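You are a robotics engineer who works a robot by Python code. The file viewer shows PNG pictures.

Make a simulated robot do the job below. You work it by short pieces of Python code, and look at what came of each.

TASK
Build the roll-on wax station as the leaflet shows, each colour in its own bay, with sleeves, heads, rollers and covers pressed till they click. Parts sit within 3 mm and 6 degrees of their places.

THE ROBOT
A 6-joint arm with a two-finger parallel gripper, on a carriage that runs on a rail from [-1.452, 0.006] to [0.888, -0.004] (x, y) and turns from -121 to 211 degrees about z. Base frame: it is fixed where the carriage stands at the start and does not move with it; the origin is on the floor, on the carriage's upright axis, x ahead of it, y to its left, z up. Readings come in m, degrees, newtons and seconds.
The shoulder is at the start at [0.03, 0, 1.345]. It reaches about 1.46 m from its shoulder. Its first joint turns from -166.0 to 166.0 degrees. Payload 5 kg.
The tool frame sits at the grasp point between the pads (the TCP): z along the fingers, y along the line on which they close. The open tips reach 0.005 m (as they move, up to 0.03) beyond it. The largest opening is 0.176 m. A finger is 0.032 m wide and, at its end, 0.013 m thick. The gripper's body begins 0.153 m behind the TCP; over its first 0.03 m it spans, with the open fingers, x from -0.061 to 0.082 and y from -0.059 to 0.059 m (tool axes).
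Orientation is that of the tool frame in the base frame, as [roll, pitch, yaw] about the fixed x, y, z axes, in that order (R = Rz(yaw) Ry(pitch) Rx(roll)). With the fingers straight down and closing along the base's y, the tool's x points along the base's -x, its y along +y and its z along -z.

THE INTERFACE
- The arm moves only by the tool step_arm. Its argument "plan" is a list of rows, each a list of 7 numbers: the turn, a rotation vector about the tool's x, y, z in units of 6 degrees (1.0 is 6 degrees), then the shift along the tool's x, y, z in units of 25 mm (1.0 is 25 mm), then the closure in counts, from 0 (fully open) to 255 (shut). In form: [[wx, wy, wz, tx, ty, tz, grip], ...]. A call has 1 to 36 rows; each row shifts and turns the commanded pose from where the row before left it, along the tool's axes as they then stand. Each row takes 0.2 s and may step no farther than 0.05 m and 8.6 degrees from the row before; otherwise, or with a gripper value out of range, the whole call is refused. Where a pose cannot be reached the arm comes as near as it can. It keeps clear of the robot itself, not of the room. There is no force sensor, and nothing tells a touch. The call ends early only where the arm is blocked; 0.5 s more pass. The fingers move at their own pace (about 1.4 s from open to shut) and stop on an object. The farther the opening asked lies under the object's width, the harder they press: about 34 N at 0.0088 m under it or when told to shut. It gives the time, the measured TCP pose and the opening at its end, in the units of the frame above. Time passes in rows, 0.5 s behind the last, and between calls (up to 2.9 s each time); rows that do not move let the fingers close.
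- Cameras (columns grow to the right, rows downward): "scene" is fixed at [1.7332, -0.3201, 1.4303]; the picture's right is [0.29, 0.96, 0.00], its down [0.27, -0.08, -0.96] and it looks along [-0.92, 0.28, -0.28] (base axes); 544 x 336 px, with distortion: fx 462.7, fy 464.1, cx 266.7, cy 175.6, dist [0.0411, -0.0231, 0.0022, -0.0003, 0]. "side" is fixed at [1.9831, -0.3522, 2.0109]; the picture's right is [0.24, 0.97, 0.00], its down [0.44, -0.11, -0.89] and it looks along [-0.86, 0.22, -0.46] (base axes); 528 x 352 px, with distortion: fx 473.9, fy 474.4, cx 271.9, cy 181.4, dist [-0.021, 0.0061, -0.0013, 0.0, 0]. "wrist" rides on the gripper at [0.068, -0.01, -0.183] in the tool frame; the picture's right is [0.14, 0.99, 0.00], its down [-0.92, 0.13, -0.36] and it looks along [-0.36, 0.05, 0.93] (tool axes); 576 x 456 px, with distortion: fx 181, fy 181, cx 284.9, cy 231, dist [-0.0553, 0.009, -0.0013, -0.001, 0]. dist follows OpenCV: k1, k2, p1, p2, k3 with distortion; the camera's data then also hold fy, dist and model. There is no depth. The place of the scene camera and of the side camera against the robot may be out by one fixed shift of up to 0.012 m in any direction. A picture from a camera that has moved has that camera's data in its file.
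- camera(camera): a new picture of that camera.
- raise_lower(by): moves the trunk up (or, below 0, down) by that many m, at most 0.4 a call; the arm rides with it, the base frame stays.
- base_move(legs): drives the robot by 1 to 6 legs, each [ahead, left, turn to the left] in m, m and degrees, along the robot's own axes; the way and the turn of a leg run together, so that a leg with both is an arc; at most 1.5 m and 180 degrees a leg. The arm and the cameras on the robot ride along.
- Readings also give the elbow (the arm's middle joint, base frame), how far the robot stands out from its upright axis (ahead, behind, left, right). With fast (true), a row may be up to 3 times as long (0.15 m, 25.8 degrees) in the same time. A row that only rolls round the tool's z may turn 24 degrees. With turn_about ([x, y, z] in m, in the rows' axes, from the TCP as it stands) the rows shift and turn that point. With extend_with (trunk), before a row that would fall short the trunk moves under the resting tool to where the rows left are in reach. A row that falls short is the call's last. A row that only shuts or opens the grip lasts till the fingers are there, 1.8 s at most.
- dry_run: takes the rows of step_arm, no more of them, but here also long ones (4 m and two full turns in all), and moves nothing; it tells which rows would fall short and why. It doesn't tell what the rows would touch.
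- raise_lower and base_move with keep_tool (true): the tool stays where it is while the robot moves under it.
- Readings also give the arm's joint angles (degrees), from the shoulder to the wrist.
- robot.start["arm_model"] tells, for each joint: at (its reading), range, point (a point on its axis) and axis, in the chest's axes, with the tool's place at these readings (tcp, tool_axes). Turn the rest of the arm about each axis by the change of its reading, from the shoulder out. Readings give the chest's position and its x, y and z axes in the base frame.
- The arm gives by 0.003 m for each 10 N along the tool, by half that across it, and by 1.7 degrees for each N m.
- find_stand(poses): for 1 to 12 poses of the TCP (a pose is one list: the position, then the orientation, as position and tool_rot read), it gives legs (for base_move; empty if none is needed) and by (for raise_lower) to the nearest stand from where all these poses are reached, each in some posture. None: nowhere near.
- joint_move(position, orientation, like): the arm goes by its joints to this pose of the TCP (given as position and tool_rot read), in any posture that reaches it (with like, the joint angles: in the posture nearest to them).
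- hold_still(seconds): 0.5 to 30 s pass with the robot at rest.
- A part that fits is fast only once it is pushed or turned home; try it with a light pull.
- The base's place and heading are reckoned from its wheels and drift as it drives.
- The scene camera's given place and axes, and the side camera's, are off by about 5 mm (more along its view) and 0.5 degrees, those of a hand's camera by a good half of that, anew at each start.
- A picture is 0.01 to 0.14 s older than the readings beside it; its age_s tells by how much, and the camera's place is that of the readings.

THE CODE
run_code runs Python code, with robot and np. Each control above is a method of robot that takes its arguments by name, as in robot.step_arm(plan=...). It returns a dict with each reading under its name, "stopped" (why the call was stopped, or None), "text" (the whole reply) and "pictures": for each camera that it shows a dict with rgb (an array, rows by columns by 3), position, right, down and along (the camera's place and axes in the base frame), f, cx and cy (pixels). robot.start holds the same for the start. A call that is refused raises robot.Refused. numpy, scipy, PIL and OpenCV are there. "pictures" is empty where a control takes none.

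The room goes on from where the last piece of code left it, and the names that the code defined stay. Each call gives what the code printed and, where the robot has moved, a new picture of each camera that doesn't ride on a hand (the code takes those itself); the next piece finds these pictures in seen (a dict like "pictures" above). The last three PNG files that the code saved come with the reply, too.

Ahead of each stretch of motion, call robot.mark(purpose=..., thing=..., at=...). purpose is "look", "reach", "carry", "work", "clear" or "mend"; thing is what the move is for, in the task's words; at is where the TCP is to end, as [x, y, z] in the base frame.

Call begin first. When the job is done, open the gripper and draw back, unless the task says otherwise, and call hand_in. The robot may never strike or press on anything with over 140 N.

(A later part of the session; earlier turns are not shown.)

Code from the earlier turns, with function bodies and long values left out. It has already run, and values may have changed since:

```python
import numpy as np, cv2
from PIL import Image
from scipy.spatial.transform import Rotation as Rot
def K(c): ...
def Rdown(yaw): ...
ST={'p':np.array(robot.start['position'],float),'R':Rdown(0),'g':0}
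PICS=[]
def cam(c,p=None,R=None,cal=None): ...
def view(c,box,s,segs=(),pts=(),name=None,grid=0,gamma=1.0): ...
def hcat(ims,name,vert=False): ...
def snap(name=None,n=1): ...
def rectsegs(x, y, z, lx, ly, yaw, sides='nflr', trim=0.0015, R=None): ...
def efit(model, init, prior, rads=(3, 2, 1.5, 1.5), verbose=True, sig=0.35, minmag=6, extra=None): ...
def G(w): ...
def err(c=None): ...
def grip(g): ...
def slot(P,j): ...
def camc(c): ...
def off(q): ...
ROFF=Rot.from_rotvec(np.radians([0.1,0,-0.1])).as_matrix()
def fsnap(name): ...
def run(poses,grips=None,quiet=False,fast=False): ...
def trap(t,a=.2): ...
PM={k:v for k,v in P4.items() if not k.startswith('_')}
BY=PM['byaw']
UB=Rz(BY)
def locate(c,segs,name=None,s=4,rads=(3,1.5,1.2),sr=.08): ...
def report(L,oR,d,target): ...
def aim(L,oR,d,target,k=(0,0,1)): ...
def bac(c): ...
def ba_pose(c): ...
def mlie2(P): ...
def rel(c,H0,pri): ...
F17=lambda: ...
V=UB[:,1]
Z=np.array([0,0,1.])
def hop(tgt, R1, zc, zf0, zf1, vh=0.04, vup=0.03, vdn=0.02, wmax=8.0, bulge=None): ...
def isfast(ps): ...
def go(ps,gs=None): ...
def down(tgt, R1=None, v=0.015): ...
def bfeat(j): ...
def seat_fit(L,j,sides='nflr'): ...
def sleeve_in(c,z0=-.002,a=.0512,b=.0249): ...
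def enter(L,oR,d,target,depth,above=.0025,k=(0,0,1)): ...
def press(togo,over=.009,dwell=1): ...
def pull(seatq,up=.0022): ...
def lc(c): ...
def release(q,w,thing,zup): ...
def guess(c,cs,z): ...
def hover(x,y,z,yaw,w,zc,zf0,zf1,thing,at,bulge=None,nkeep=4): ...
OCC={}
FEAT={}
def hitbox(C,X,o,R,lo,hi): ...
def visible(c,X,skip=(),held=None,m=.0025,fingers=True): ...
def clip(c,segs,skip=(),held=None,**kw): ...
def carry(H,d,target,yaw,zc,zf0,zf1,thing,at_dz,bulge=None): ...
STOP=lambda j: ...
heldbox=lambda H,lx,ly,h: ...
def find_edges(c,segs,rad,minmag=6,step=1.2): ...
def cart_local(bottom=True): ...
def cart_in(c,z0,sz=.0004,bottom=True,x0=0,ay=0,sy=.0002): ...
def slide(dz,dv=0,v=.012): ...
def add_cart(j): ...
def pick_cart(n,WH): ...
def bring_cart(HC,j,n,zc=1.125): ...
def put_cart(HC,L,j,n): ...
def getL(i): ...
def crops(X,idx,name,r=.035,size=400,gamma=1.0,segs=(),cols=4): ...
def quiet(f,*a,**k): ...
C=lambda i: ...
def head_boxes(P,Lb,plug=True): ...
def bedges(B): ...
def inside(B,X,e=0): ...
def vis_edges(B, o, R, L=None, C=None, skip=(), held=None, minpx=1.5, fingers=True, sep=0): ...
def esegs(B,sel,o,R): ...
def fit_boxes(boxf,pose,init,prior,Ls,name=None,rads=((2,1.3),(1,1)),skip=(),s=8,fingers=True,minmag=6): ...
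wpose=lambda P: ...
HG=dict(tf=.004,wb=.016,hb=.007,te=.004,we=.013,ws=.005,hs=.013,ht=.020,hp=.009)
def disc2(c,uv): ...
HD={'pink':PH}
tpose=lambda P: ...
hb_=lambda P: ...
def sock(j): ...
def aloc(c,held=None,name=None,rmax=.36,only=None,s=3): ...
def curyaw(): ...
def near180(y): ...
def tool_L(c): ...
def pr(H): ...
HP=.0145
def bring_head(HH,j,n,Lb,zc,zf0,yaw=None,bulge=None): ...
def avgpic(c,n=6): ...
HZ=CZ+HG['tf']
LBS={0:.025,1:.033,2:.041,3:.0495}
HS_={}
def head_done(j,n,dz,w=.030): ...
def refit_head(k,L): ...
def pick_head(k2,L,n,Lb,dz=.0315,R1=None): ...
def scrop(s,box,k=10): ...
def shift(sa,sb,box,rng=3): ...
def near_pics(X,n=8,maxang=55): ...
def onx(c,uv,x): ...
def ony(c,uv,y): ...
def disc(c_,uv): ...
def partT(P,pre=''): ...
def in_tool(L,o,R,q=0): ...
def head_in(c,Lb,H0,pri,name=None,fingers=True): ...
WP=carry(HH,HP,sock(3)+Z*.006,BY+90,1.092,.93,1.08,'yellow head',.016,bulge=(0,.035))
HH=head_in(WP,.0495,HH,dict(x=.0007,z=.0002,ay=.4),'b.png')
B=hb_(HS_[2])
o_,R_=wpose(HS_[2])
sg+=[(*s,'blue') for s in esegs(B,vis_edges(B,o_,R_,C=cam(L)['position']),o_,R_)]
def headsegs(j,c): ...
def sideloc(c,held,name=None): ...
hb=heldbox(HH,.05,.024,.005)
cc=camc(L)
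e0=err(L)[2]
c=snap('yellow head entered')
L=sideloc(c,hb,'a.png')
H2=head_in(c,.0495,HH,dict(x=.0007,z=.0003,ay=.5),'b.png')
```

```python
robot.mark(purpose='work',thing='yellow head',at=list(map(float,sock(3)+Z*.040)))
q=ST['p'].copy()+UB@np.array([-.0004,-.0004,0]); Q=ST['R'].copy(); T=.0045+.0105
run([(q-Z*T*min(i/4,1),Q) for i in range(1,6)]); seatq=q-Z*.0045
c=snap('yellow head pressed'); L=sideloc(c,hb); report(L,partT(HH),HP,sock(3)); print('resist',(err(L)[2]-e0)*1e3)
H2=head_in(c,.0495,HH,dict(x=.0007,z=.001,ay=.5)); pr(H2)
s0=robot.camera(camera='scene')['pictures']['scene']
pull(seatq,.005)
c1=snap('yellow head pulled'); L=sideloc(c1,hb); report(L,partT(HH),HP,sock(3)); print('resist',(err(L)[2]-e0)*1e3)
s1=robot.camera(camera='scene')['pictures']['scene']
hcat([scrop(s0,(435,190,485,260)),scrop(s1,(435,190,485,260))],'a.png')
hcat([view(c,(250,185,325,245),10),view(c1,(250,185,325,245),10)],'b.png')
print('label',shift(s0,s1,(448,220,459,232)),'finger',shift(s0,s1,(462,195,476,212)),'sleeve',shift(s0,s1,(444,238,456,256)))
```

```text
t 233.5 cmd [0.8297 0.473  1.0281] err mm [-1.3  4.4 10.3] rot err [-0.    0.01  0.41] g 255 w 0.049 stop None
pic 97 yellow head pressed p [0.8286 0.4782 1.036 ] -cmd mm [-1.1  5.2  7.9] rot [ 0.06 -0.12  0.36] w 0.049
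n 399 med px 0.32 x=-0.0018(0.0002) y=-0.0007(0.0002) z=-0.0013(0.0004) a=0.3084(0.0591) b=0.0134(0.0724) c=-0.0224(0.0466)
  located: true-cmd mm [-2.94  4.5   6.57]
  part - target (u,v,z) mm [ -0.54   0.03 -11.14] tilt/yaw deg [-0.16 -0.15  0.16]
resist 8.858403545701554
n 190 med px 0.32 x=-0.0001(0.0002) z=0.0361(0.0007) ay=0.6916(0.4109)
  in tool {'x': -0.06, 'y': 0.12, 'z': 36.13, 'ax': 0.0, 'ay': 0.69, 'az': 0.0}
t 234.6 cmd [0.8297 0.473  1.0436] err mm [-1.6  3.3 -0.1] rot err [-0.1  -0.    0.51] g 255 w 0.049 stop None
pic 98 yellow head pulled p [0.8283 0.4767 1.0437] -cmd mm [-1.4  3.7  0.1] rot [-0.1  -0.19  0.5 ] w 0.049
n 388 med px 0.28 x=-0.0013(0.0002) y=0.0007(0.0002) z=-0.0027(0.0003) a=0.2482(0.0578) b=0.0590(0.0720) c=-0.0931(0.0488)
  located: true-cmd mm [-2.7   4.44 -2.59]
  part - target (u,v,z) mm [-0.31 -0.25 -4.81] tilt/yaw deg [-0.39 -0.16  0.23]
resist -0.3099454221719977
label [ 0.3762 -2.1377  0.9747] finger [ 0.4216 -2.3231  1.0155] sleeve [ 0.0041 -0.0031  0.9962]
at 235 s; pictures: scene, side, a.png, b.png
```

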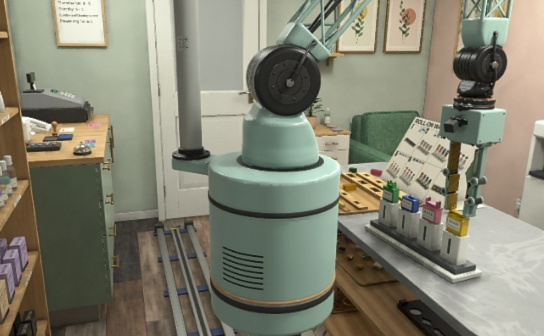

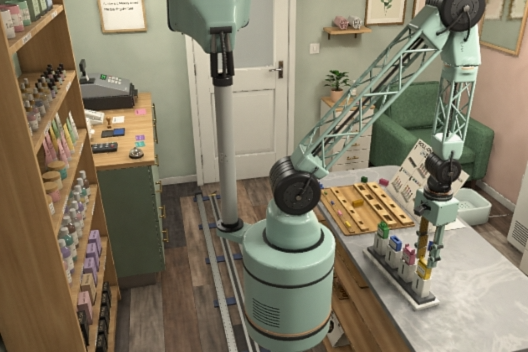

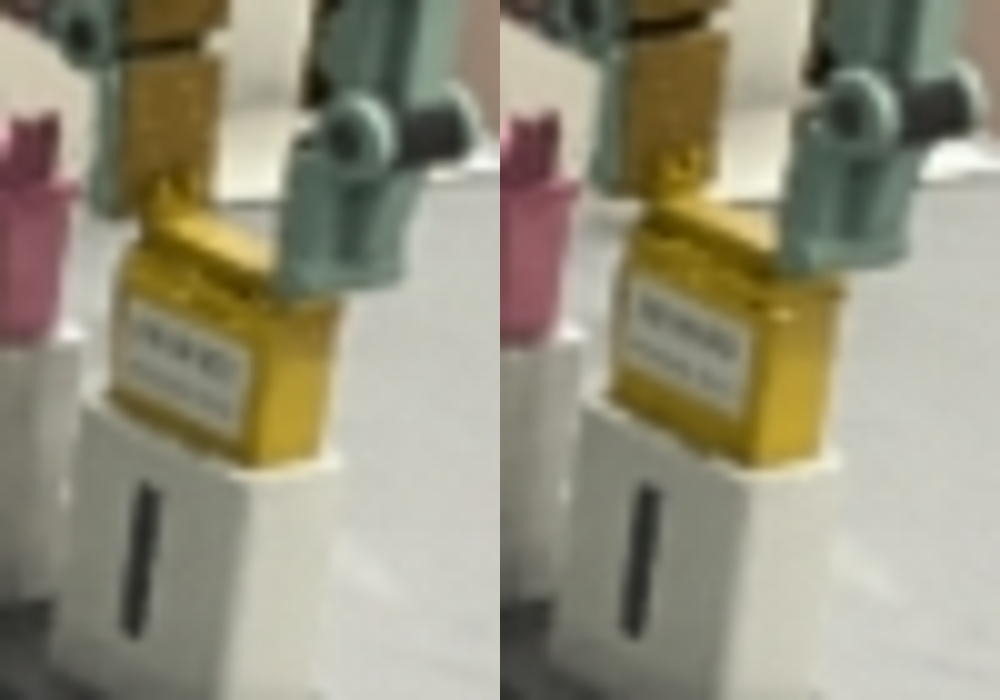

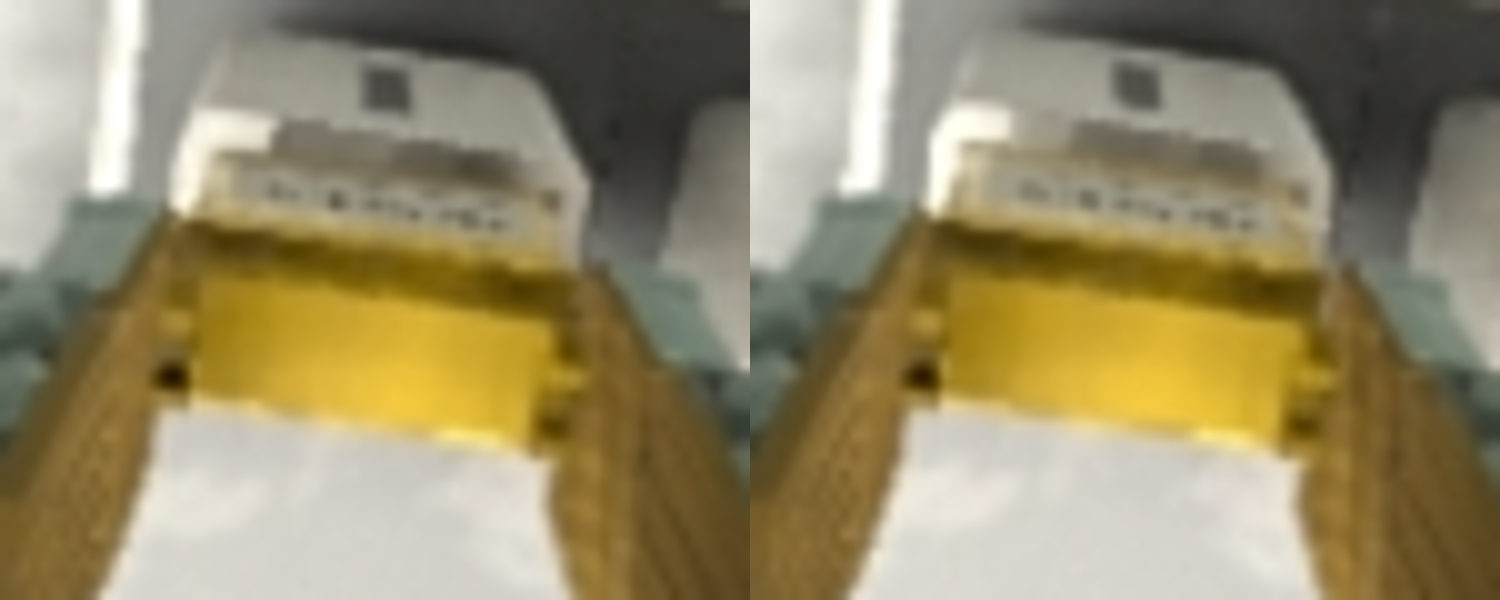

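```python
def head_done(j,n,dz,w=.030,side=False):
    q=ST['p']-Z*dz; robot.mark(purpose='clear',thing=n+' head',at=[float(q[0]),float(q[1]),1.07])
    run([(ST['p']-Z*dz*.6,ST['R'].copy()),(q,ST['R'].copy()),(q,ST['R'].copy())],[255,255,G(w)])
    OCC[f'hd{j}']=(np.array([*sock(j)[:2],HZ+.0195]),UB,LBS[j],.016,.02); OCC[f'ct{j}']=(np.array([*sock(j)[:2],HZ]),UB,.05,.024,.045)
    c=snap('rel '+n+' head'); L=sideloc(c,None) if side else aloc(c)
    k=fit_boxes(hb_,wpose,dict(HG,x=sock(j)[0],y=sock(j)[1],z=HZ,yaw=BY,Lb=LBS[j]),dict(x=.001,y=.001,z=.0004,yaw=.7),[L],'c.png',s=12,skip=(f'hd{j}',f'ct{j}'),rads=((1.5,1.2),(1,1)))
    HS_[j]=k; print('  head on stack (u,v,z)',UB.T@(wpose(k)[0]-slot(PM,j))*1e3,k['yaw']-BY); return L
L=head_done(3,'yellow',.0065,.062,side=True)
# blue head: refit with the newer pictures
Lb_=[getL(36),getL(37),getL(50),getL(51),aloc(PICS[88]),aloc(PICS[89])]
kb=fit_boxes(hb_,tpose,{q:v for q,v in HD['blue'].items() if q!='_E'},dict(x=.002,y=.002,z=.001,yaw=2,tx=3,ty=3),Lb_,'d.png',s=12)
```

```text
t 235.5 cmd [0.8297 0.473  1.0371] err mm [-1.6  6.4  0.1] rot err [-0.1  -0.    0.41] g 165.0 w 0.0626 stop None
pic 99 rel yellow head p [0.8275 0.4779 1.0384] -cmd mm [-2.3  4.9  1.3] rot [-0.05 -0.15  0.4 ] w 0.0626
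n 397 med px 0.27 x=-0.0003(0.0002) y=-0.0006(0.0002) z=-0.0021(0.0003) a=0.2717(0.0574) b=0.0177(0.0719) c=-0.0740(0.0461)
  located: true-cmd mm [-2.56  4.33 -0.78]
n 218 med px 0.27 x=0.8268(0.0001) y=0.4776(0.0001) z=0.9998(0.0003) yaw=5.8044(0.3056)
  head on stack (u,v,z) [  0.0022   0.3747 116.119 ] -0.36020162844736525
n 479 med px 0.1 x=-0.0016(0.0001) y=0.0005(0.0001) z=0.0005(0.0002) a=-0.0538(0.0566) b=-0.0001(0.0598) c=0.0112(0.0277)
  located: true-cmd mm [-1.86 -1.21  0.49]
n 429 med px 0.1 x=-0.0011(0.0001) y=0.0011(0.0001) z=0.0003(0.0002) a=-0.0965(0.0569) b=0.0237(0.0653) c=0.0949(0.0295)
  located: true-cmd mm [-1.66 -0.94 -0.49]
n 624 med px 0.28 x=-0.0559(0.0001) y=0.4060(0.0001) z=0.8657(0.0002) yaw=6.8143(0.2879) tx=-2.2198(0.5155) ty=-6.5251(0.4199)
at 236 s; pictures: scene, side, c.png, d.png
```

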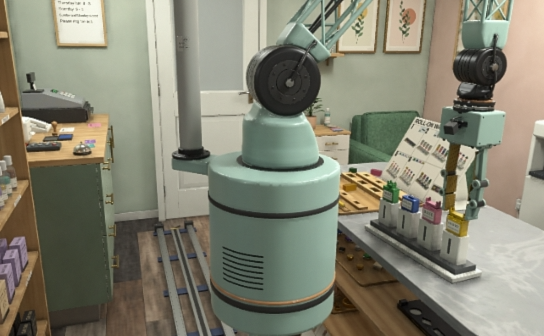

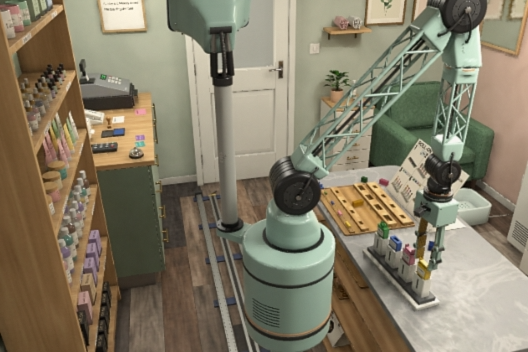

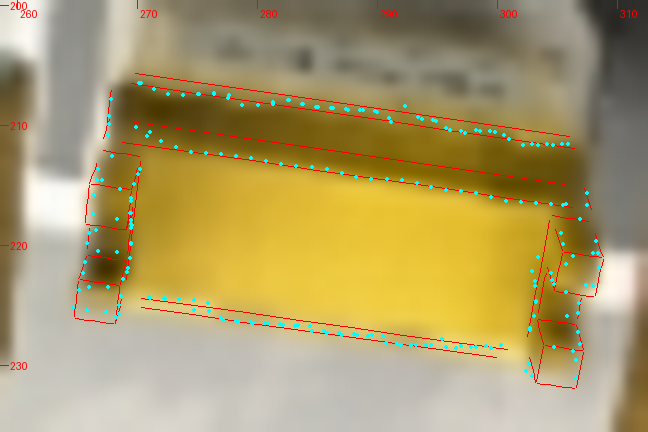

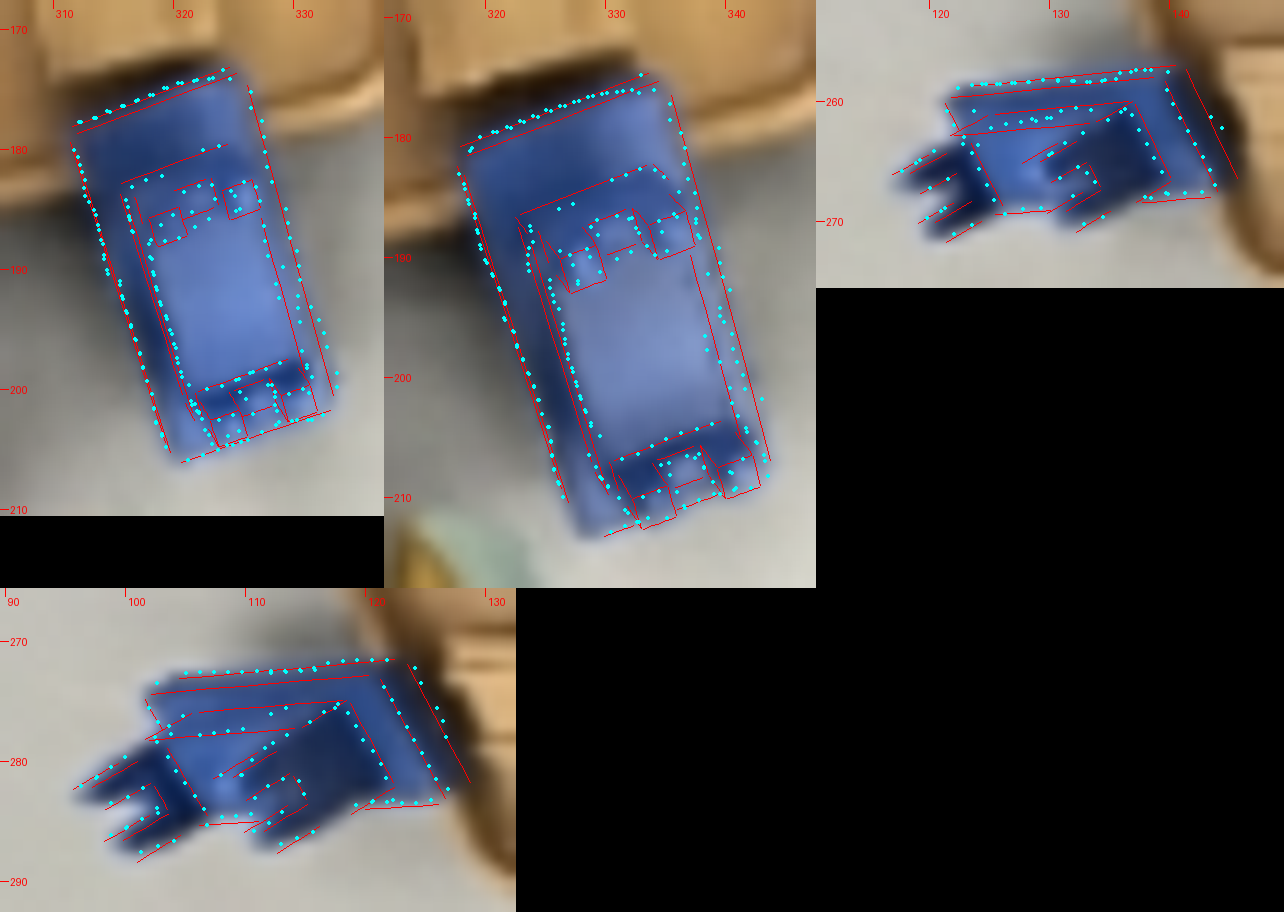

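```python
o,R=tpose(kb); R1=ROFF@R@Rdown(90); print(np.round(R1,3))
hov=o+R[:,2]*.067; hov=hov-off(hov)
ps=hop(hov,R1,1.078,1.066,.97,bulge=(0,.06),wmax=10)
robot.mark(purpose='reach',thing='blue head',at=list(map(float,o+R[:,2]*.0345)))
r=go(ps,[ST['g']]*5+[G(.047)]*(len(ps)-5)); print(len(ps),r['joint angles'])
WH=fsnap('hover blue head'); L=aloc(WH,name='a.png')
k2=fit_boxes(hb_,tpose,{q:v for q,v in kb.items() if q!='_E'},dict(x=.002,y=.002,z=.0003,yaw=1,tx=.6,ty=.5),[L],'d.png',s=12)
view(cam(L),(100,150,345,260),6,name='b.png');
```

```text
[[ 0.115 -0.986  0.117]
 [-0.993 -0.118 -0.023]
 [ 0.037 -0.114 -0.993]]
t 243.2 cmd [-0.0636  0.4092  0.9367] err mm [-0.3 -2.3 -0.8] rot err [0.01 0.04 0.41] g 187.0 w 0.0469 stop None
t 243.7 cmd [-0.0636  0.4092  0.9335] err mm [-0.7 -2.4 -0.8] rot err [0.01 0.04 0.41] g 187.0 w 0.0469 stop None
37 [-20.9, 65.1, 0.0, 72.1, -2.1, 49.5, 60.1]
pic 100 hover blue head p [-0.0651  0.4057  0.9304] -cmd mm [-1.5 -3.5 -3. ] rot [-0.1  -0.11  0.36] w 0.0469
n 125 med px 0.1 x=-0.0007(0.0005) y=-0.0001(0.0004) z=0.0010(0.0006) a=0.0716(0.0701) b=-0.0288(0.0703) c=0.0118(0.0642)
  located: true-cmd mm [-2.2  -3.66 -2.07]
n 165 med px 0.24 x=-0.0564(0.0002) y=0.4058(0.0001) z=0.8657(0.0003) yaw=6.7154(0.4419) tx=-2.3057(0.4588) ty=-6.4578(0.4368)
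at 244 s; pictures: scene, side, a.png, d.png, b.png
```

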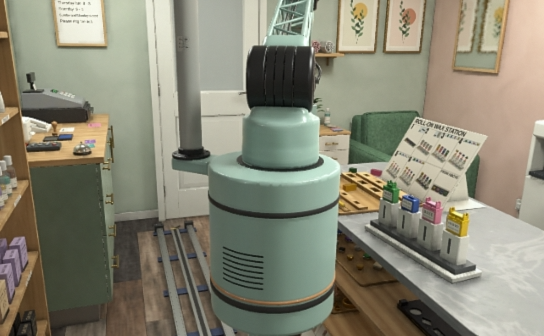

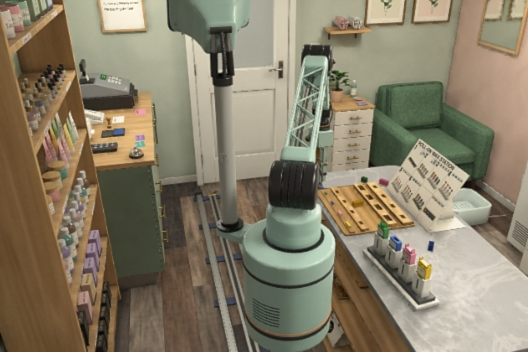

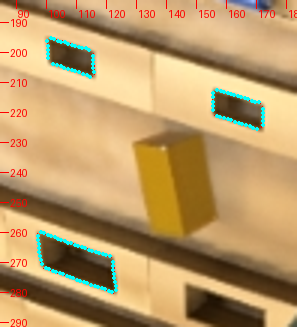

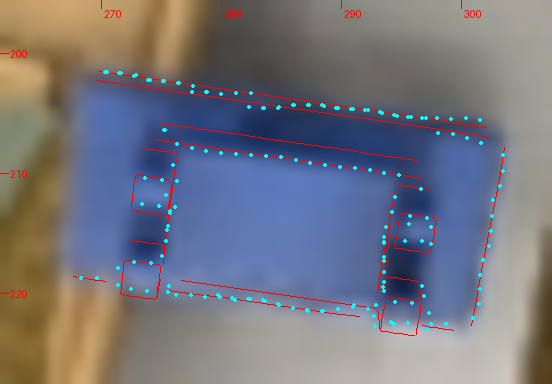

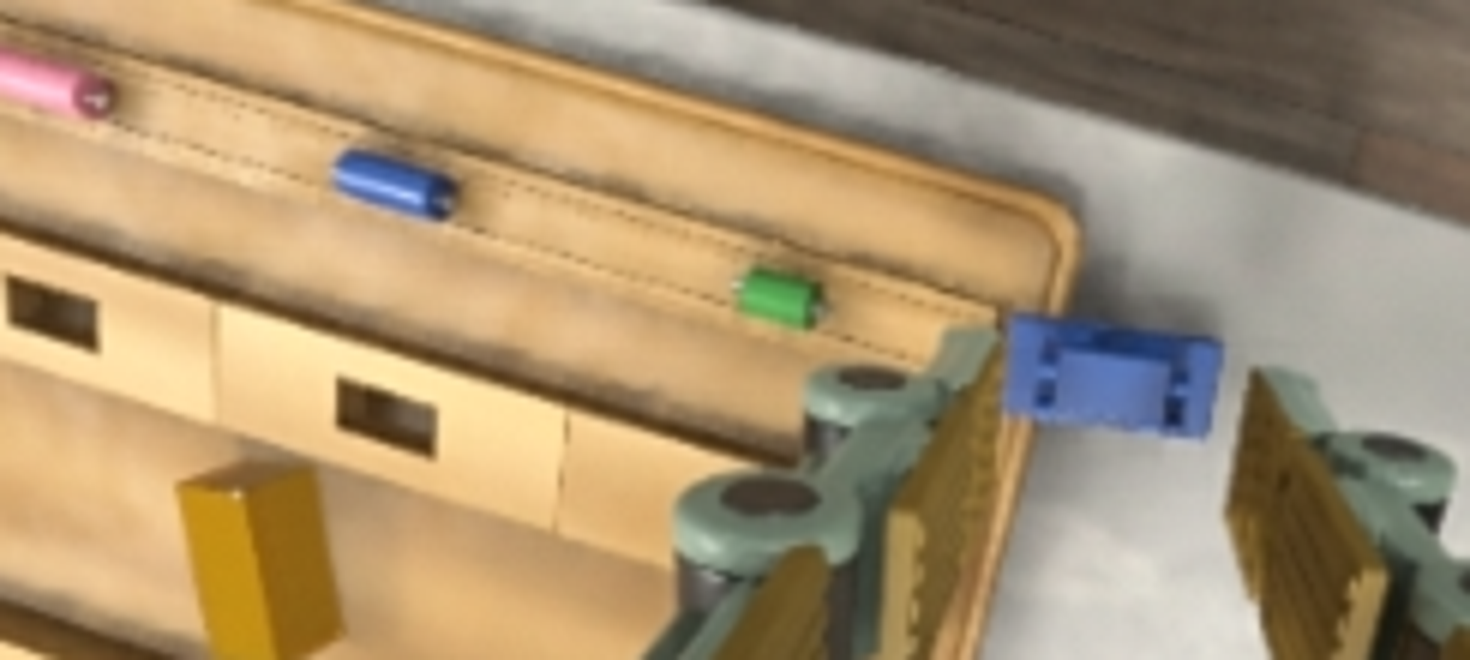

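```python
def line(tgt,R1=None,v=.009):
    p0=ST['p'].copy(); R0=ST['R'].copy(); R1=R0 if R1 is None else R1; rv=Rot.from_matrix(R0.T@R1).as_rotvec(); tgt=np.array(tgt,float)
    n=max(int(np.ceil(np.linalg.norm(tgt-p0)/v/.75)),2)
    return [(p0+(tgt-p0)*float(trap(i/n,.25)),R0@Rot.from_rotvec(rv*min(1,i/max(1,n*.4))).as_matrix()) for i in range(1,n+1)]
o,R=tpose(k2); R1=ROFF@R@Rdown(90); t=o+R[:,2]*.035; e0=err(L)[2]
go(line(t-err(L),R1))
c0=snap('around blue head'); L=aloc(c0); H0=in_tool(L,o,R,90); pr(H0); print('resist',(err(L)[2]-e0)*1e3)
H0=head_in(c0,.033,H0,dict(x=.001,y=.001,z=.0004,az=.5),'a.png'); pr(H0)
assert abs(H0['y'])<.002 and abs(H0['x'])<.002 and abs(H0['z']-.035)<.002
grip(255); c=snap('held blue head'); print(c['w'])
HH=head_in(c,.033,dict(H0,y=0,az=0,ax=0),dict(x=.001,y=.0002,z=.0003,ay=.5),'d.png'); pr(HH)
hcat([view(c0,(245,185,330,250),9),view(c,(245,185,330,250),9)],'e.png');
```

```text
t 245.2 cmd [-0.0583  0.4104  0.9025] err mm [ 0.  -3.   0.3] rot err [ 0.1  -0.02  0.52] g 187.0 w 0.0469 stop None
pic 101 around blue head p [-0.0585  0.4064  0.9025] -cmd mm [-0.2 -4.   0.1] rot [ 0.08 -0.12  0.5 ] w 0.0469
n 141 med px 0.1 x=-0.0014(0.0004) y=-0.0008(0.0004) z=-0.0005(0.0005) a=0.0423(0.0663) b=0.0012(0.0681) c=-0.0023(0.0615)
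  located: true-cmd mm [-1.6  -4.86 -0.44]
  in tool {'x': -1.17, 'y': 0.72, 'z': 36.53, 'ax': -0.16, 'ay': 0.25, 'az': 0.36}
resist 1.6371576777313157
n 183 med px 0.25 x=-0.0011(0.0001) y=0.0007(0.0001) z=0.0364(0.0004) az=0.3517(0.3348)
  in tool {'x': -1.11, 'y': 0.74, 'z': 36.41, 'ax': -0.16, 'ay': 0.25, 'az': 0.35}
t 245.9 cmd [-0.0583  0.4104  0.9025] err mm [ 0.  -3.1  0.1] rot err [0.09 0.08 0.51] g 255 w 0.0332 stop None
pic 102 held blue head p [-0.0586  0.4063  0.9024] -cmd mm [-0.3 -4.1 -0.1] rot [ 0.09 -0.05  0.49] w 0.0332
0.0332
n 168 med px 0.21 x=-0.0014(0.0001) y=0.0000(0.0001) z=0.0364(0.0003) ay=0.2337(0.4006)
  in tool {'x': -1.36, 'y': 0.05, 'z': 36.35, 'ax': 0.0, 'ay': 0.23, 'az': 0.0}
at 246 s; pictures: scene, side, a.png, d.png, e.png
```

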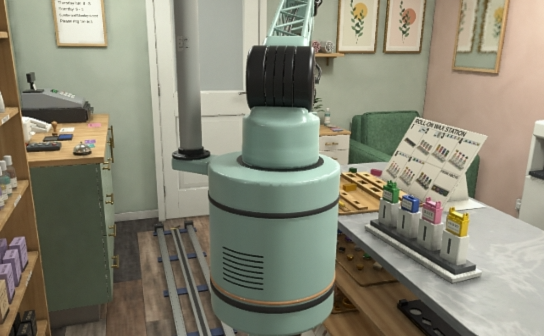

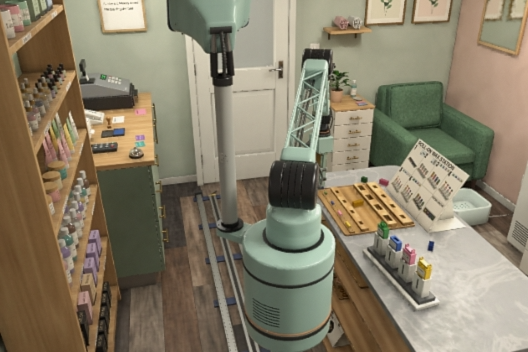

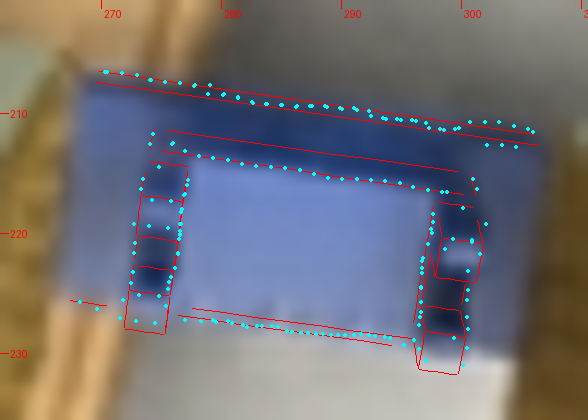

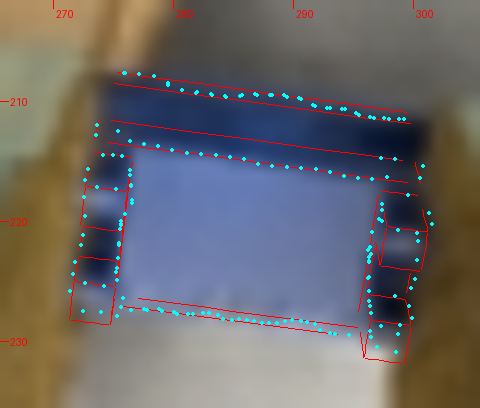

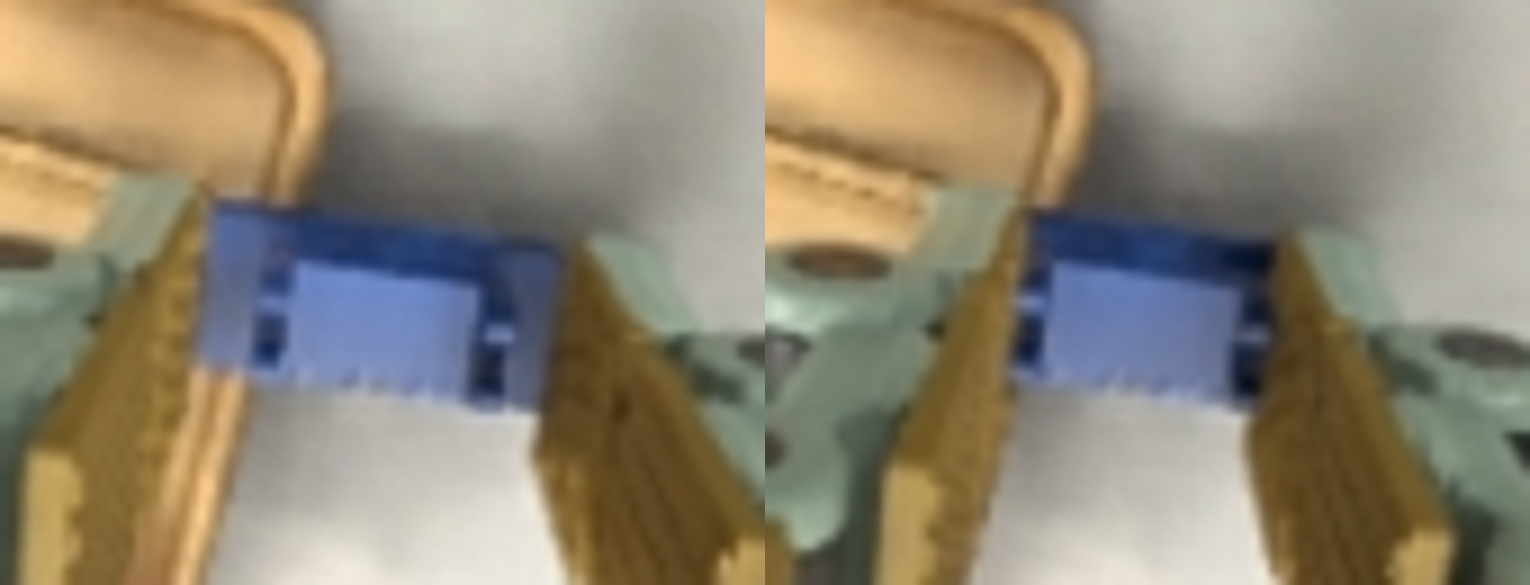

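```python
WP=carry(HH,HP,sock(1)+Z*.0065,BY+90,1.092,.945,1.082,'blue head',.016,bulge=(0,.02))
HH=head_in(WP,.033,HH,dict(x=.0007,z=.0002,ay=.4),'b.png'); pr(HH); hb=heldbox(HH,.05,.024,.005)
FEAT.pop('ct1')
L=sideloc(WP,hb,'a.png'); report(L,partT(HH),HP,sock(1))
cc=camc(L); P_=efit(lambda P:[(cc,rectsegs(*(sock(1)+V*P['v']),.036,.024,BY,'l'))],dict(v=0.),dict(v=.003),rads=(2,1.5))
o,R=partT(HH); B=head_boxes(HG,.033,False); o,R=L['p']+L['R']@o,L['R']@R
sg=[(*s,'blue') for s in esegs(B,vis_edges(B,o,R,C=cam(L)['position']),o,R)]+rectsegs(*sock(1),.05,.024,BY)
hcat([view(cam(L),(250,185,325,245),10,sg),view(cam(L),(250,185,325,245),10)],'c.png');
```

```text
t 252.6 cmd [0.6533 0.4564 1.0526] err mm [0.1 2.6 0.3] rot err [-0.    0.01  0.94] g 255 w 0.0332 stop None
31 [29.7, 34.4, 0.0, 144.7, 0.8, 1.0, 7.5]
pic 103 pre blue head p [0.6526 0.4599 1.0532] -cmd mm [-0.7  3.6  0.6] rot [-0.22 -0.12  0.68] w 0.0332
n 175 med px 0.28 x=-0.0015(0.0001) z=0.0364(0.0002) ay=0.2392(0.3608)
  in tool {'x': -1.49, 'y': 0.05, 'z': 36.35, 'ax': 0.0, 'ay': 0.24, 'az': 0.0}
n 777 med px 0.34 x=-0.0000(0.0001) y=-0.0007(0.0001) z=-0.0029(0.0002) a=0.3174(0.0494) b=0.0906(0.0627) c=-0.0963(0.0295)
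  located: true-cmd mm [-0.69  2.84 -2.29]
  part - target (u,v,z) mm [0.55 1.75 3.97] tilt/yaw deg [-0.05 -0.05  0.49]
n 20 med px 0.12 v=-0.0000(0.0002)
at 253 s; pictures: scene, side, b.png, a.png, c.png
```

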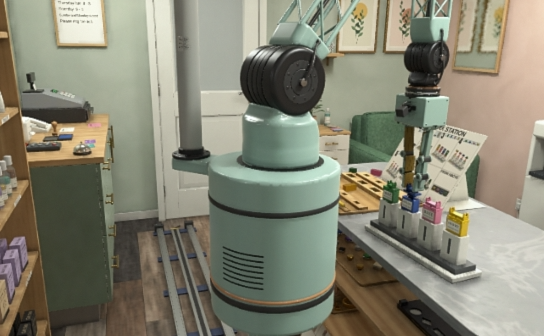

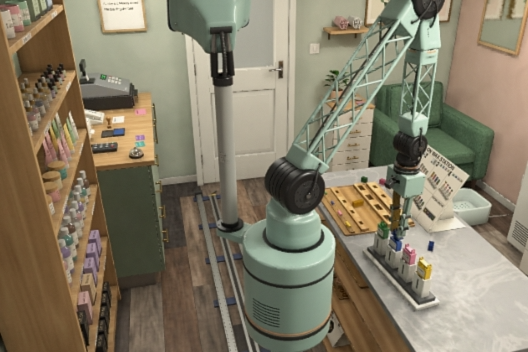

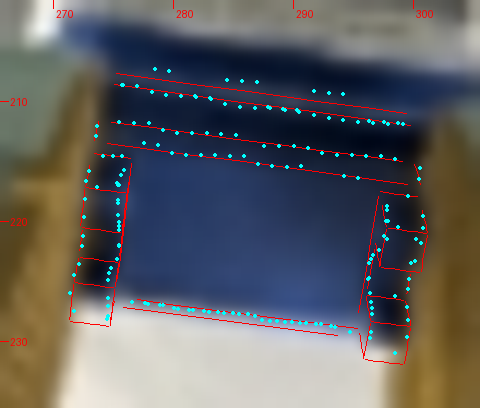

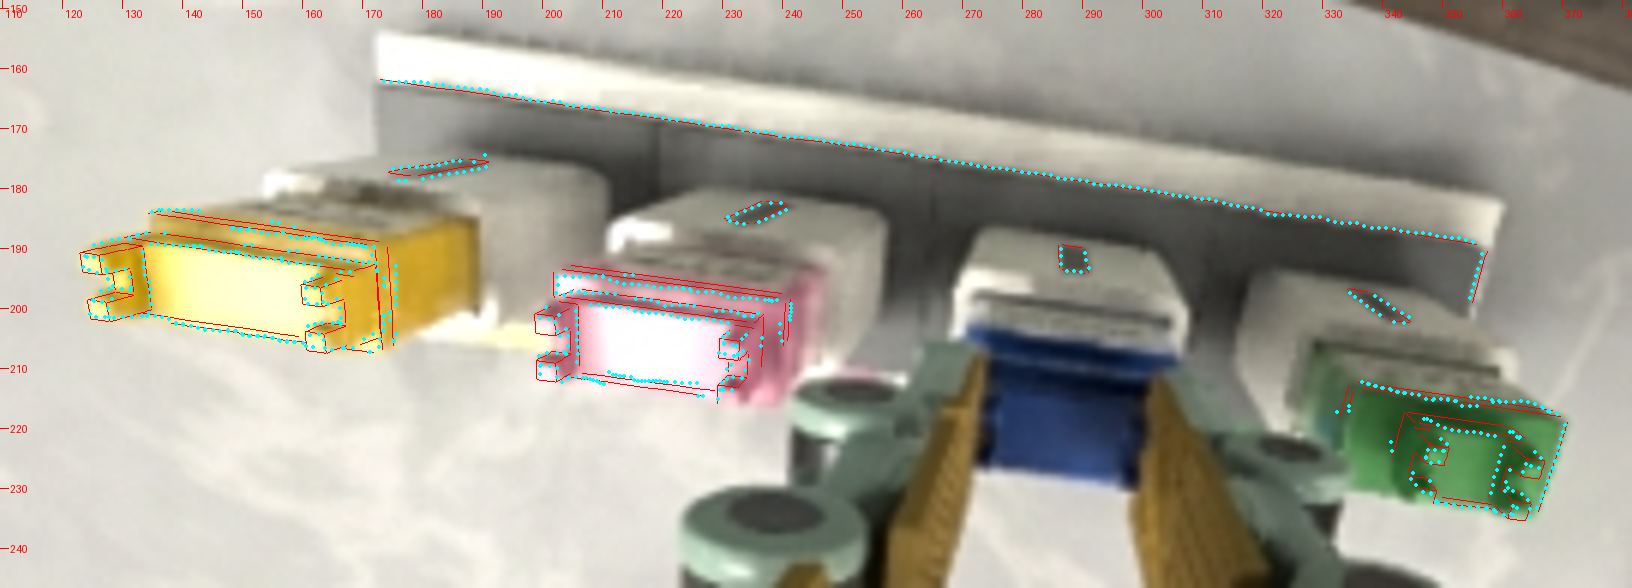

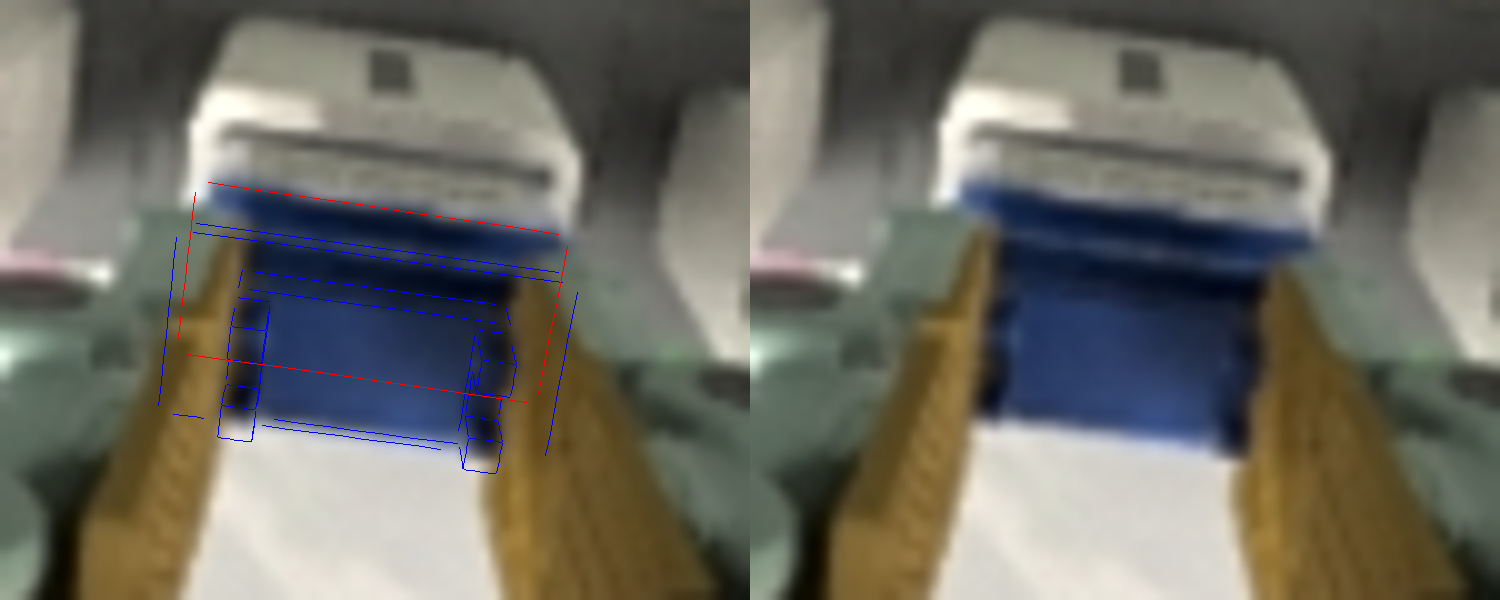

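```python
e0=err(L)[2]
robot.mark(purpose='carry',thing='blue head',at=list(map(float,sock(1)+Z*.041)))
enter(L,partT(HH),HP,sock(1),.0055,above=.0025)
c=snap('blue head entered'); L=sideloc(c,hb,'a.png'); report(L,partT(HH),HP,sock(1)); print('resist',(err(L)[2]-e0)*1e3, err(L)*1e3)
H2=head_in(c,.033,HH,dict(x=.0007,z=.0003,ay=.5)); pr(H2)
```

```text
part - target (u,v,z) mm [0.55 1.75 1.47] tilt/yaw deg [-0.05 -0.05  0.49]
t 253.8 cmd [0.6529 0.4545 1.0431] err mm [-1.5  5.2  1.1] rot err [-0.09 -0.1   0.82] g 255 w 0.0332 stop None
pic 104 blue head entered p [0.6512 0.4575 1.0444] -cmd mm [-1.7  2.9  1.2] rot [-0.17 -0.16  0.63] w 0.0332
n 798 med px 0.35 x=-0.0001(0.0001) y=0.0007(0.0001) z=-0.0019(0.0002) a=0.3706(0.0496) b=0.0975(0.0633) c=-0.0564(0.0297)
  located: true-cmd mm [-1.81  3.59 -0.65]
  part - target (u,v,z) mm [-0.99  0.96 -3.86] tilt/yaw deg [ 0.06 -0.09 -0.01]
resist 1.6391609181667377 [-1.8066  3.5889 -0.6539]
n 157 med px 0.28 x=-0.0015(0.0001) z=0.0364(0.0003) ay=0.1934(0.4355)
  in tool {'x': -1.48, 'y': 0.05, 'z': 36.36, 'ax': 0.0, 'ay': 0.19, 'az': 0.0}
at 254 s; pictures: scene, side, a.png
```

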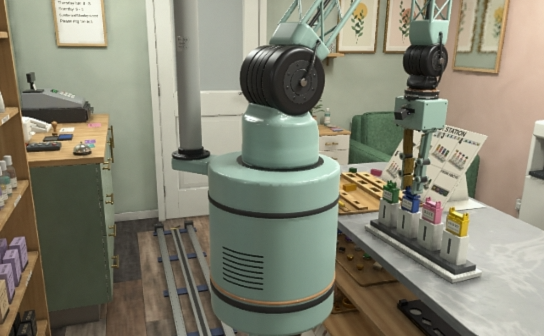

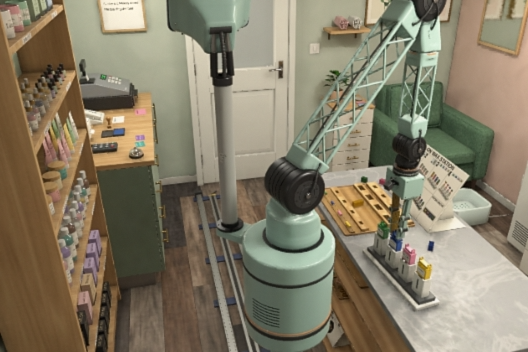

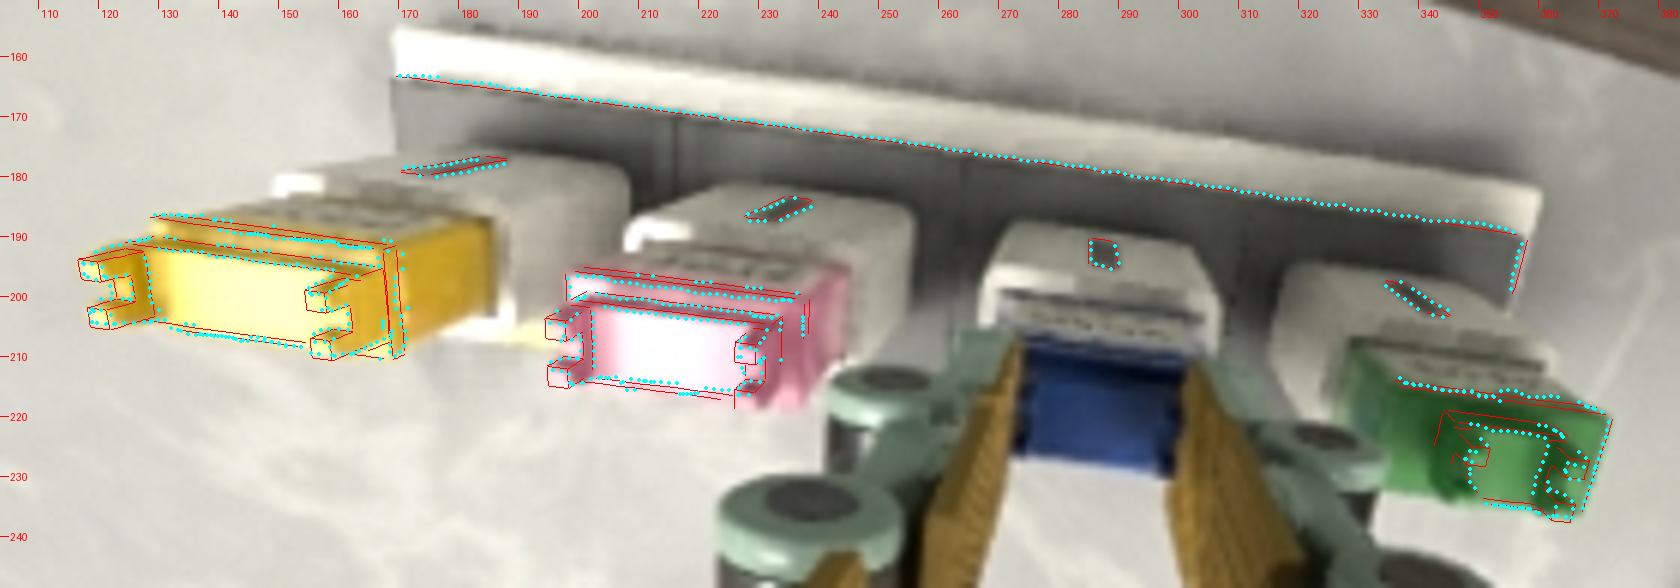

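```python
robot.mark(purpose='work',thing='blue head',at=list(map(float,sock(1)+Z*.041)))
q=ST['p'].copy()+UB@np.array([.0009,-.0008,0]); Q=ST['R'].copy(); T=.005+.0105
run([(q-Z*T*min(i/4,1),Q) for i in (.3,1.4,2.7,4,4)]); seatq=q-Z*.005
c=snap('blue head pressed'); L=sideloc(c,hb); report(L,partT(HH),HP,sock(1)); print('resist',(err(L)[2]-e0)*1e3)
H2=head_in(c,.033,HH,dict(x=.0007,z=.001,ay=.5)); pr(H2)
s0=robot.camera(camera='scene')['pictures']['scene']
pull(seatq,.005)
c1=snap('blue head pulled'); L=sideloc(c1,hb); report(L,partT(HH),HP,sock(1)); print('resist',(err(L)[2]-e0)*1e3)
s1=robot.camera(camera='scene')['pictures']['scene']
hcat([scrop(s0,(385,170,435,240)),scrop(s1,(385,170,435,240))],'a.png')
hcat([view(c,(250,185,325,245),10),view(c1,(250,185,325,245),10)],'b.png')
print('label',shift(s0,s1,(401,198,412,209)),'finger',shift(s0,s1,(412,176,428,190)),'sleeve',shift(s0,s1,(399,213,410,230)))
```

```text
t 255.0 cmd [0.6539 0.4538 1.0276] err mm [-1.7  3.  10.7] rot err [-0.09 -0.1   0.82] g 255 w 0.0332 stop None
pic 105 blue head pressed p [0.6539 0.457  1.0367] -cmd mm [-0.   3.2  9. ] rot [-0.27 -0.1   0.64] w 0.0332
n 825 med px 0.39 x=-0.0018(0.0001) y=-0.0002(0.0001) z=-0.0014(0.0002) a=0.3837(0.0503) b=0.1018(0.0622) c=-0.0029(0.0292)
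  located: true-cmd mm [-1.86  3.    7.61]
  part - target (u,v,z) mm [ -0.27  -0.5  -11.1 ] tilt/yaw deg [-0.03 -0.02  0.05]
resist 9.90142486260348
n 181 med px 0.3 x=-0.0013(0.0002) z=0.0361(0.0007) ay=0.2614(0.4217)
  in tool {'x': -1.25, 'y': 0.05, 'z': 36.15, 'ax': 0.0, 'ay': 0.26, 'az': 0.0}
t 256.0 cmd [0.6539 0.4538 1.0431] err mm [-1.4  2.5 -0.1] rot err [ 0.01 -0.09  0.82] g 255 w 0.0332 stop None
pic 106 blue head pulled p [0.6525 0.4569 1.0428] -cmd mm [-1.4  3.  -0.4] rot [-0.13 -0.04  0.72] w 0.0332
n 821 med px 0.36 x=-0.0003(0.0001) y=-0.0003(0.0001) z=-0.0021(0.0002) a=0.3668(0.0492) b=0.0958(0.0620) c=-0.1094(0.0297)
  located: true-cmd mm [-1.76  2.76 -2.51]
  part - target (u,v,z) mm [-0.23 -0.63 -5.72] tilt/yaw deg [0.1  0.02 0.02]
resist -0.21983094529720582
label [ 0.508  -1.2992  1.0165] finger [ 0.1693 -1.5305  0.9737] sleeve [0.026  0.009  0.9993]
at 256 s; pictures: scene, side, a.png, b.png
```

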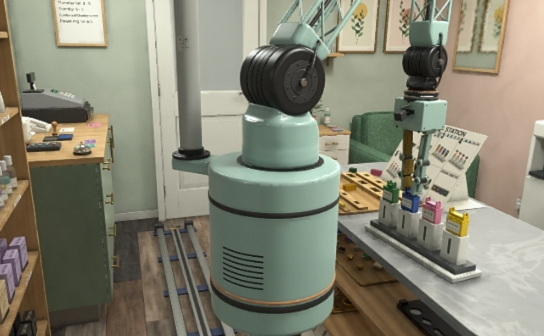

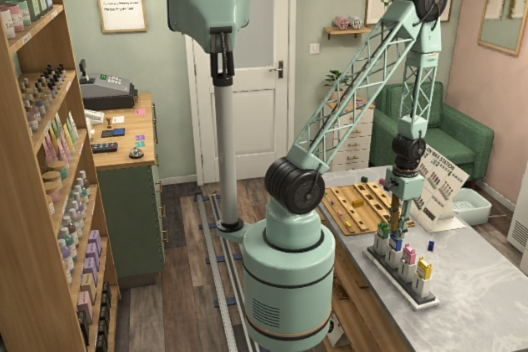

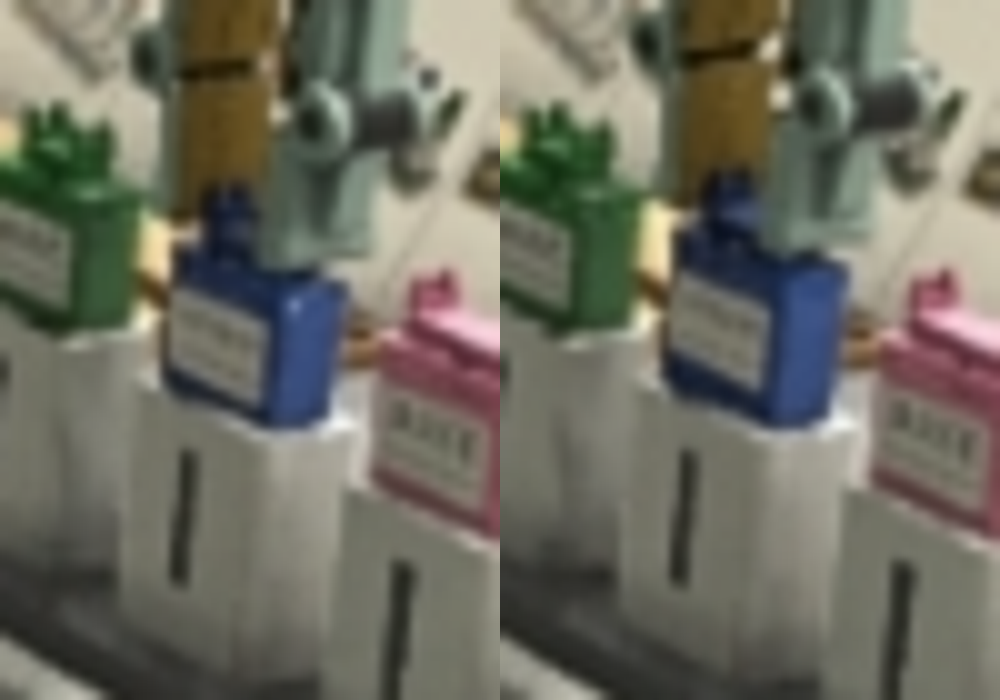

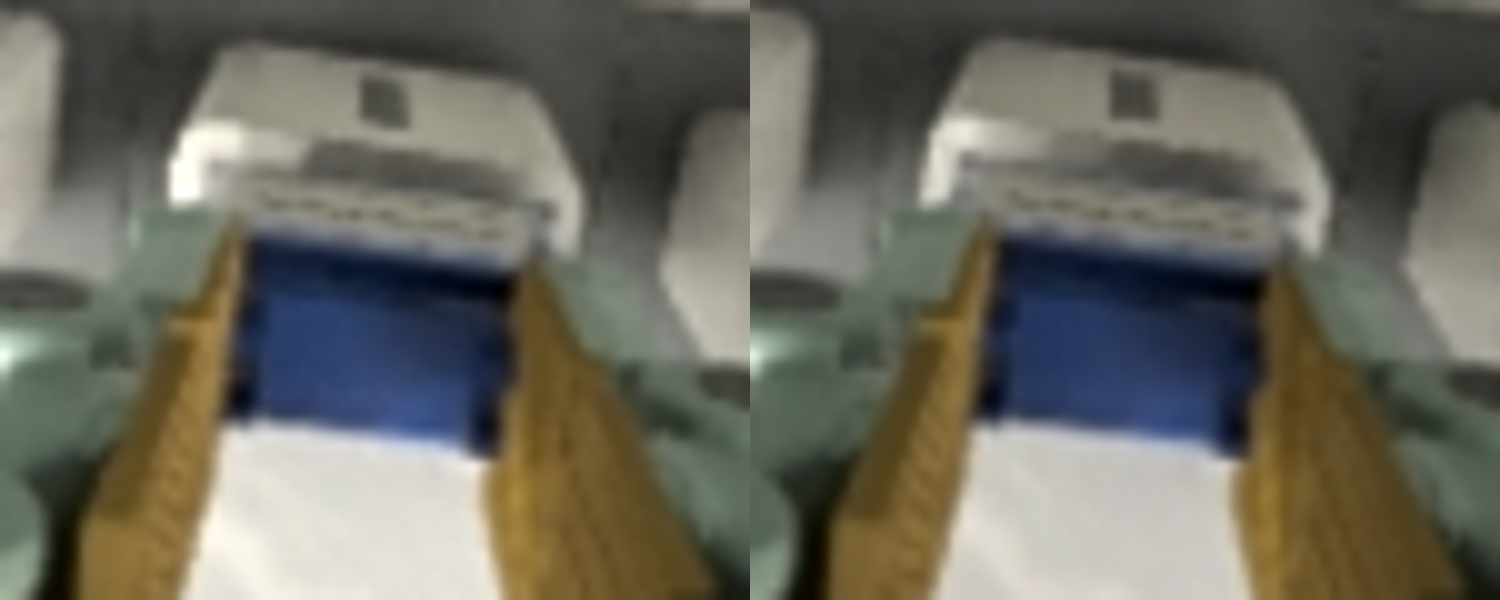

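```python
L=head_done(1,'blue',.0053,.046,side=True)
RX={0:.025,1:.125,2:.225,3:.325}
for j in range(4): print(j,near_pics([RX[j],.407,.87],10))
ims=[]
for j in range(4):
    X=[RX[j],.407,.868]; crops(X,[i for _,i,_ in near_pics(X,6)],f'r{j}.png',r=.04,size=300,cols=6); ims.append(Image.open(f'r{j}.png'))
hcat(ims,'a.png',vert=True);
```

```text
t 257.3 cmd [0.6539 0.4538 1.0378] err mm [-1.6  3.2  1. ] rot err [-0.09 -0.1   0.82] g 188.0 w 0.0465 stop None
pic 107 rel blue head p [0.6531 0.4568 1.0371] -cmd mm [-0.8  2.9 -0.7] rot [-0.2  -0.24  0.63] w 0.0465
n 777 med px 0.34 x=-0.0012(0.0001) y=0.0002(0.0001) z=-0.0011(0.0002) a=0.3484(0.0490) b=0.1272(0.0649) c=-0.0662(0.0299)
  located: true-cmd mm [-2.03  3.14 -1.83]
n 195 med px 0.31 x=0.6514(0.0001) y=0.4591(0.0001) z=1.0000(0.0004) yaw=6.1138(0.3894)
  head on stack (u,v,z) [ -0.1788   0.7871 116.3698] -0.05078001200322024
0 [(0.24, 101, 20), (0.24, 102, 20), (0.242, 93, 45), (0.243, 94, 45), (0.252, 37, 30), (0.252, 38, 30), (0.268, 100, 19), (0.271, 92, 43), (0.295, 89, 33), (0.295, 90, 33)]
1 [(0.232, 93, 42), (0.232, 94, 42), (0.263, 89, 37), (0.263, 92, 41), (0.264, 90, 37), (0.265, 91, 37), (0.278, 38, 48), (0.279, 37, 48), (0.291, 102, 38), (0.292, 101, 38)]
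2 [(0.263, 93, 49), (0.263, 94, 49), (0.268, 89, 49), (0.268, 90, 49), (0.269, 91, 49), (0.291, 92, 47), (0.297, 88, 45), (0.338, 58, 43), (0.339, 59, 43), (0.348, 81, 44)]
3 [(0.276, 81, 36), (0.276, 82, 36), (0.301, 80, 32), (0.315, 44, 23), (0.315, 45, 23), (0.343, 12, 53), (0.354, 43, 20), (0.361, 58, 54), (0.362, 59, 54), (0.399, 57, 49)]
at 257 s; pictures: scene, side, r2.png, r3.png, a.png
```

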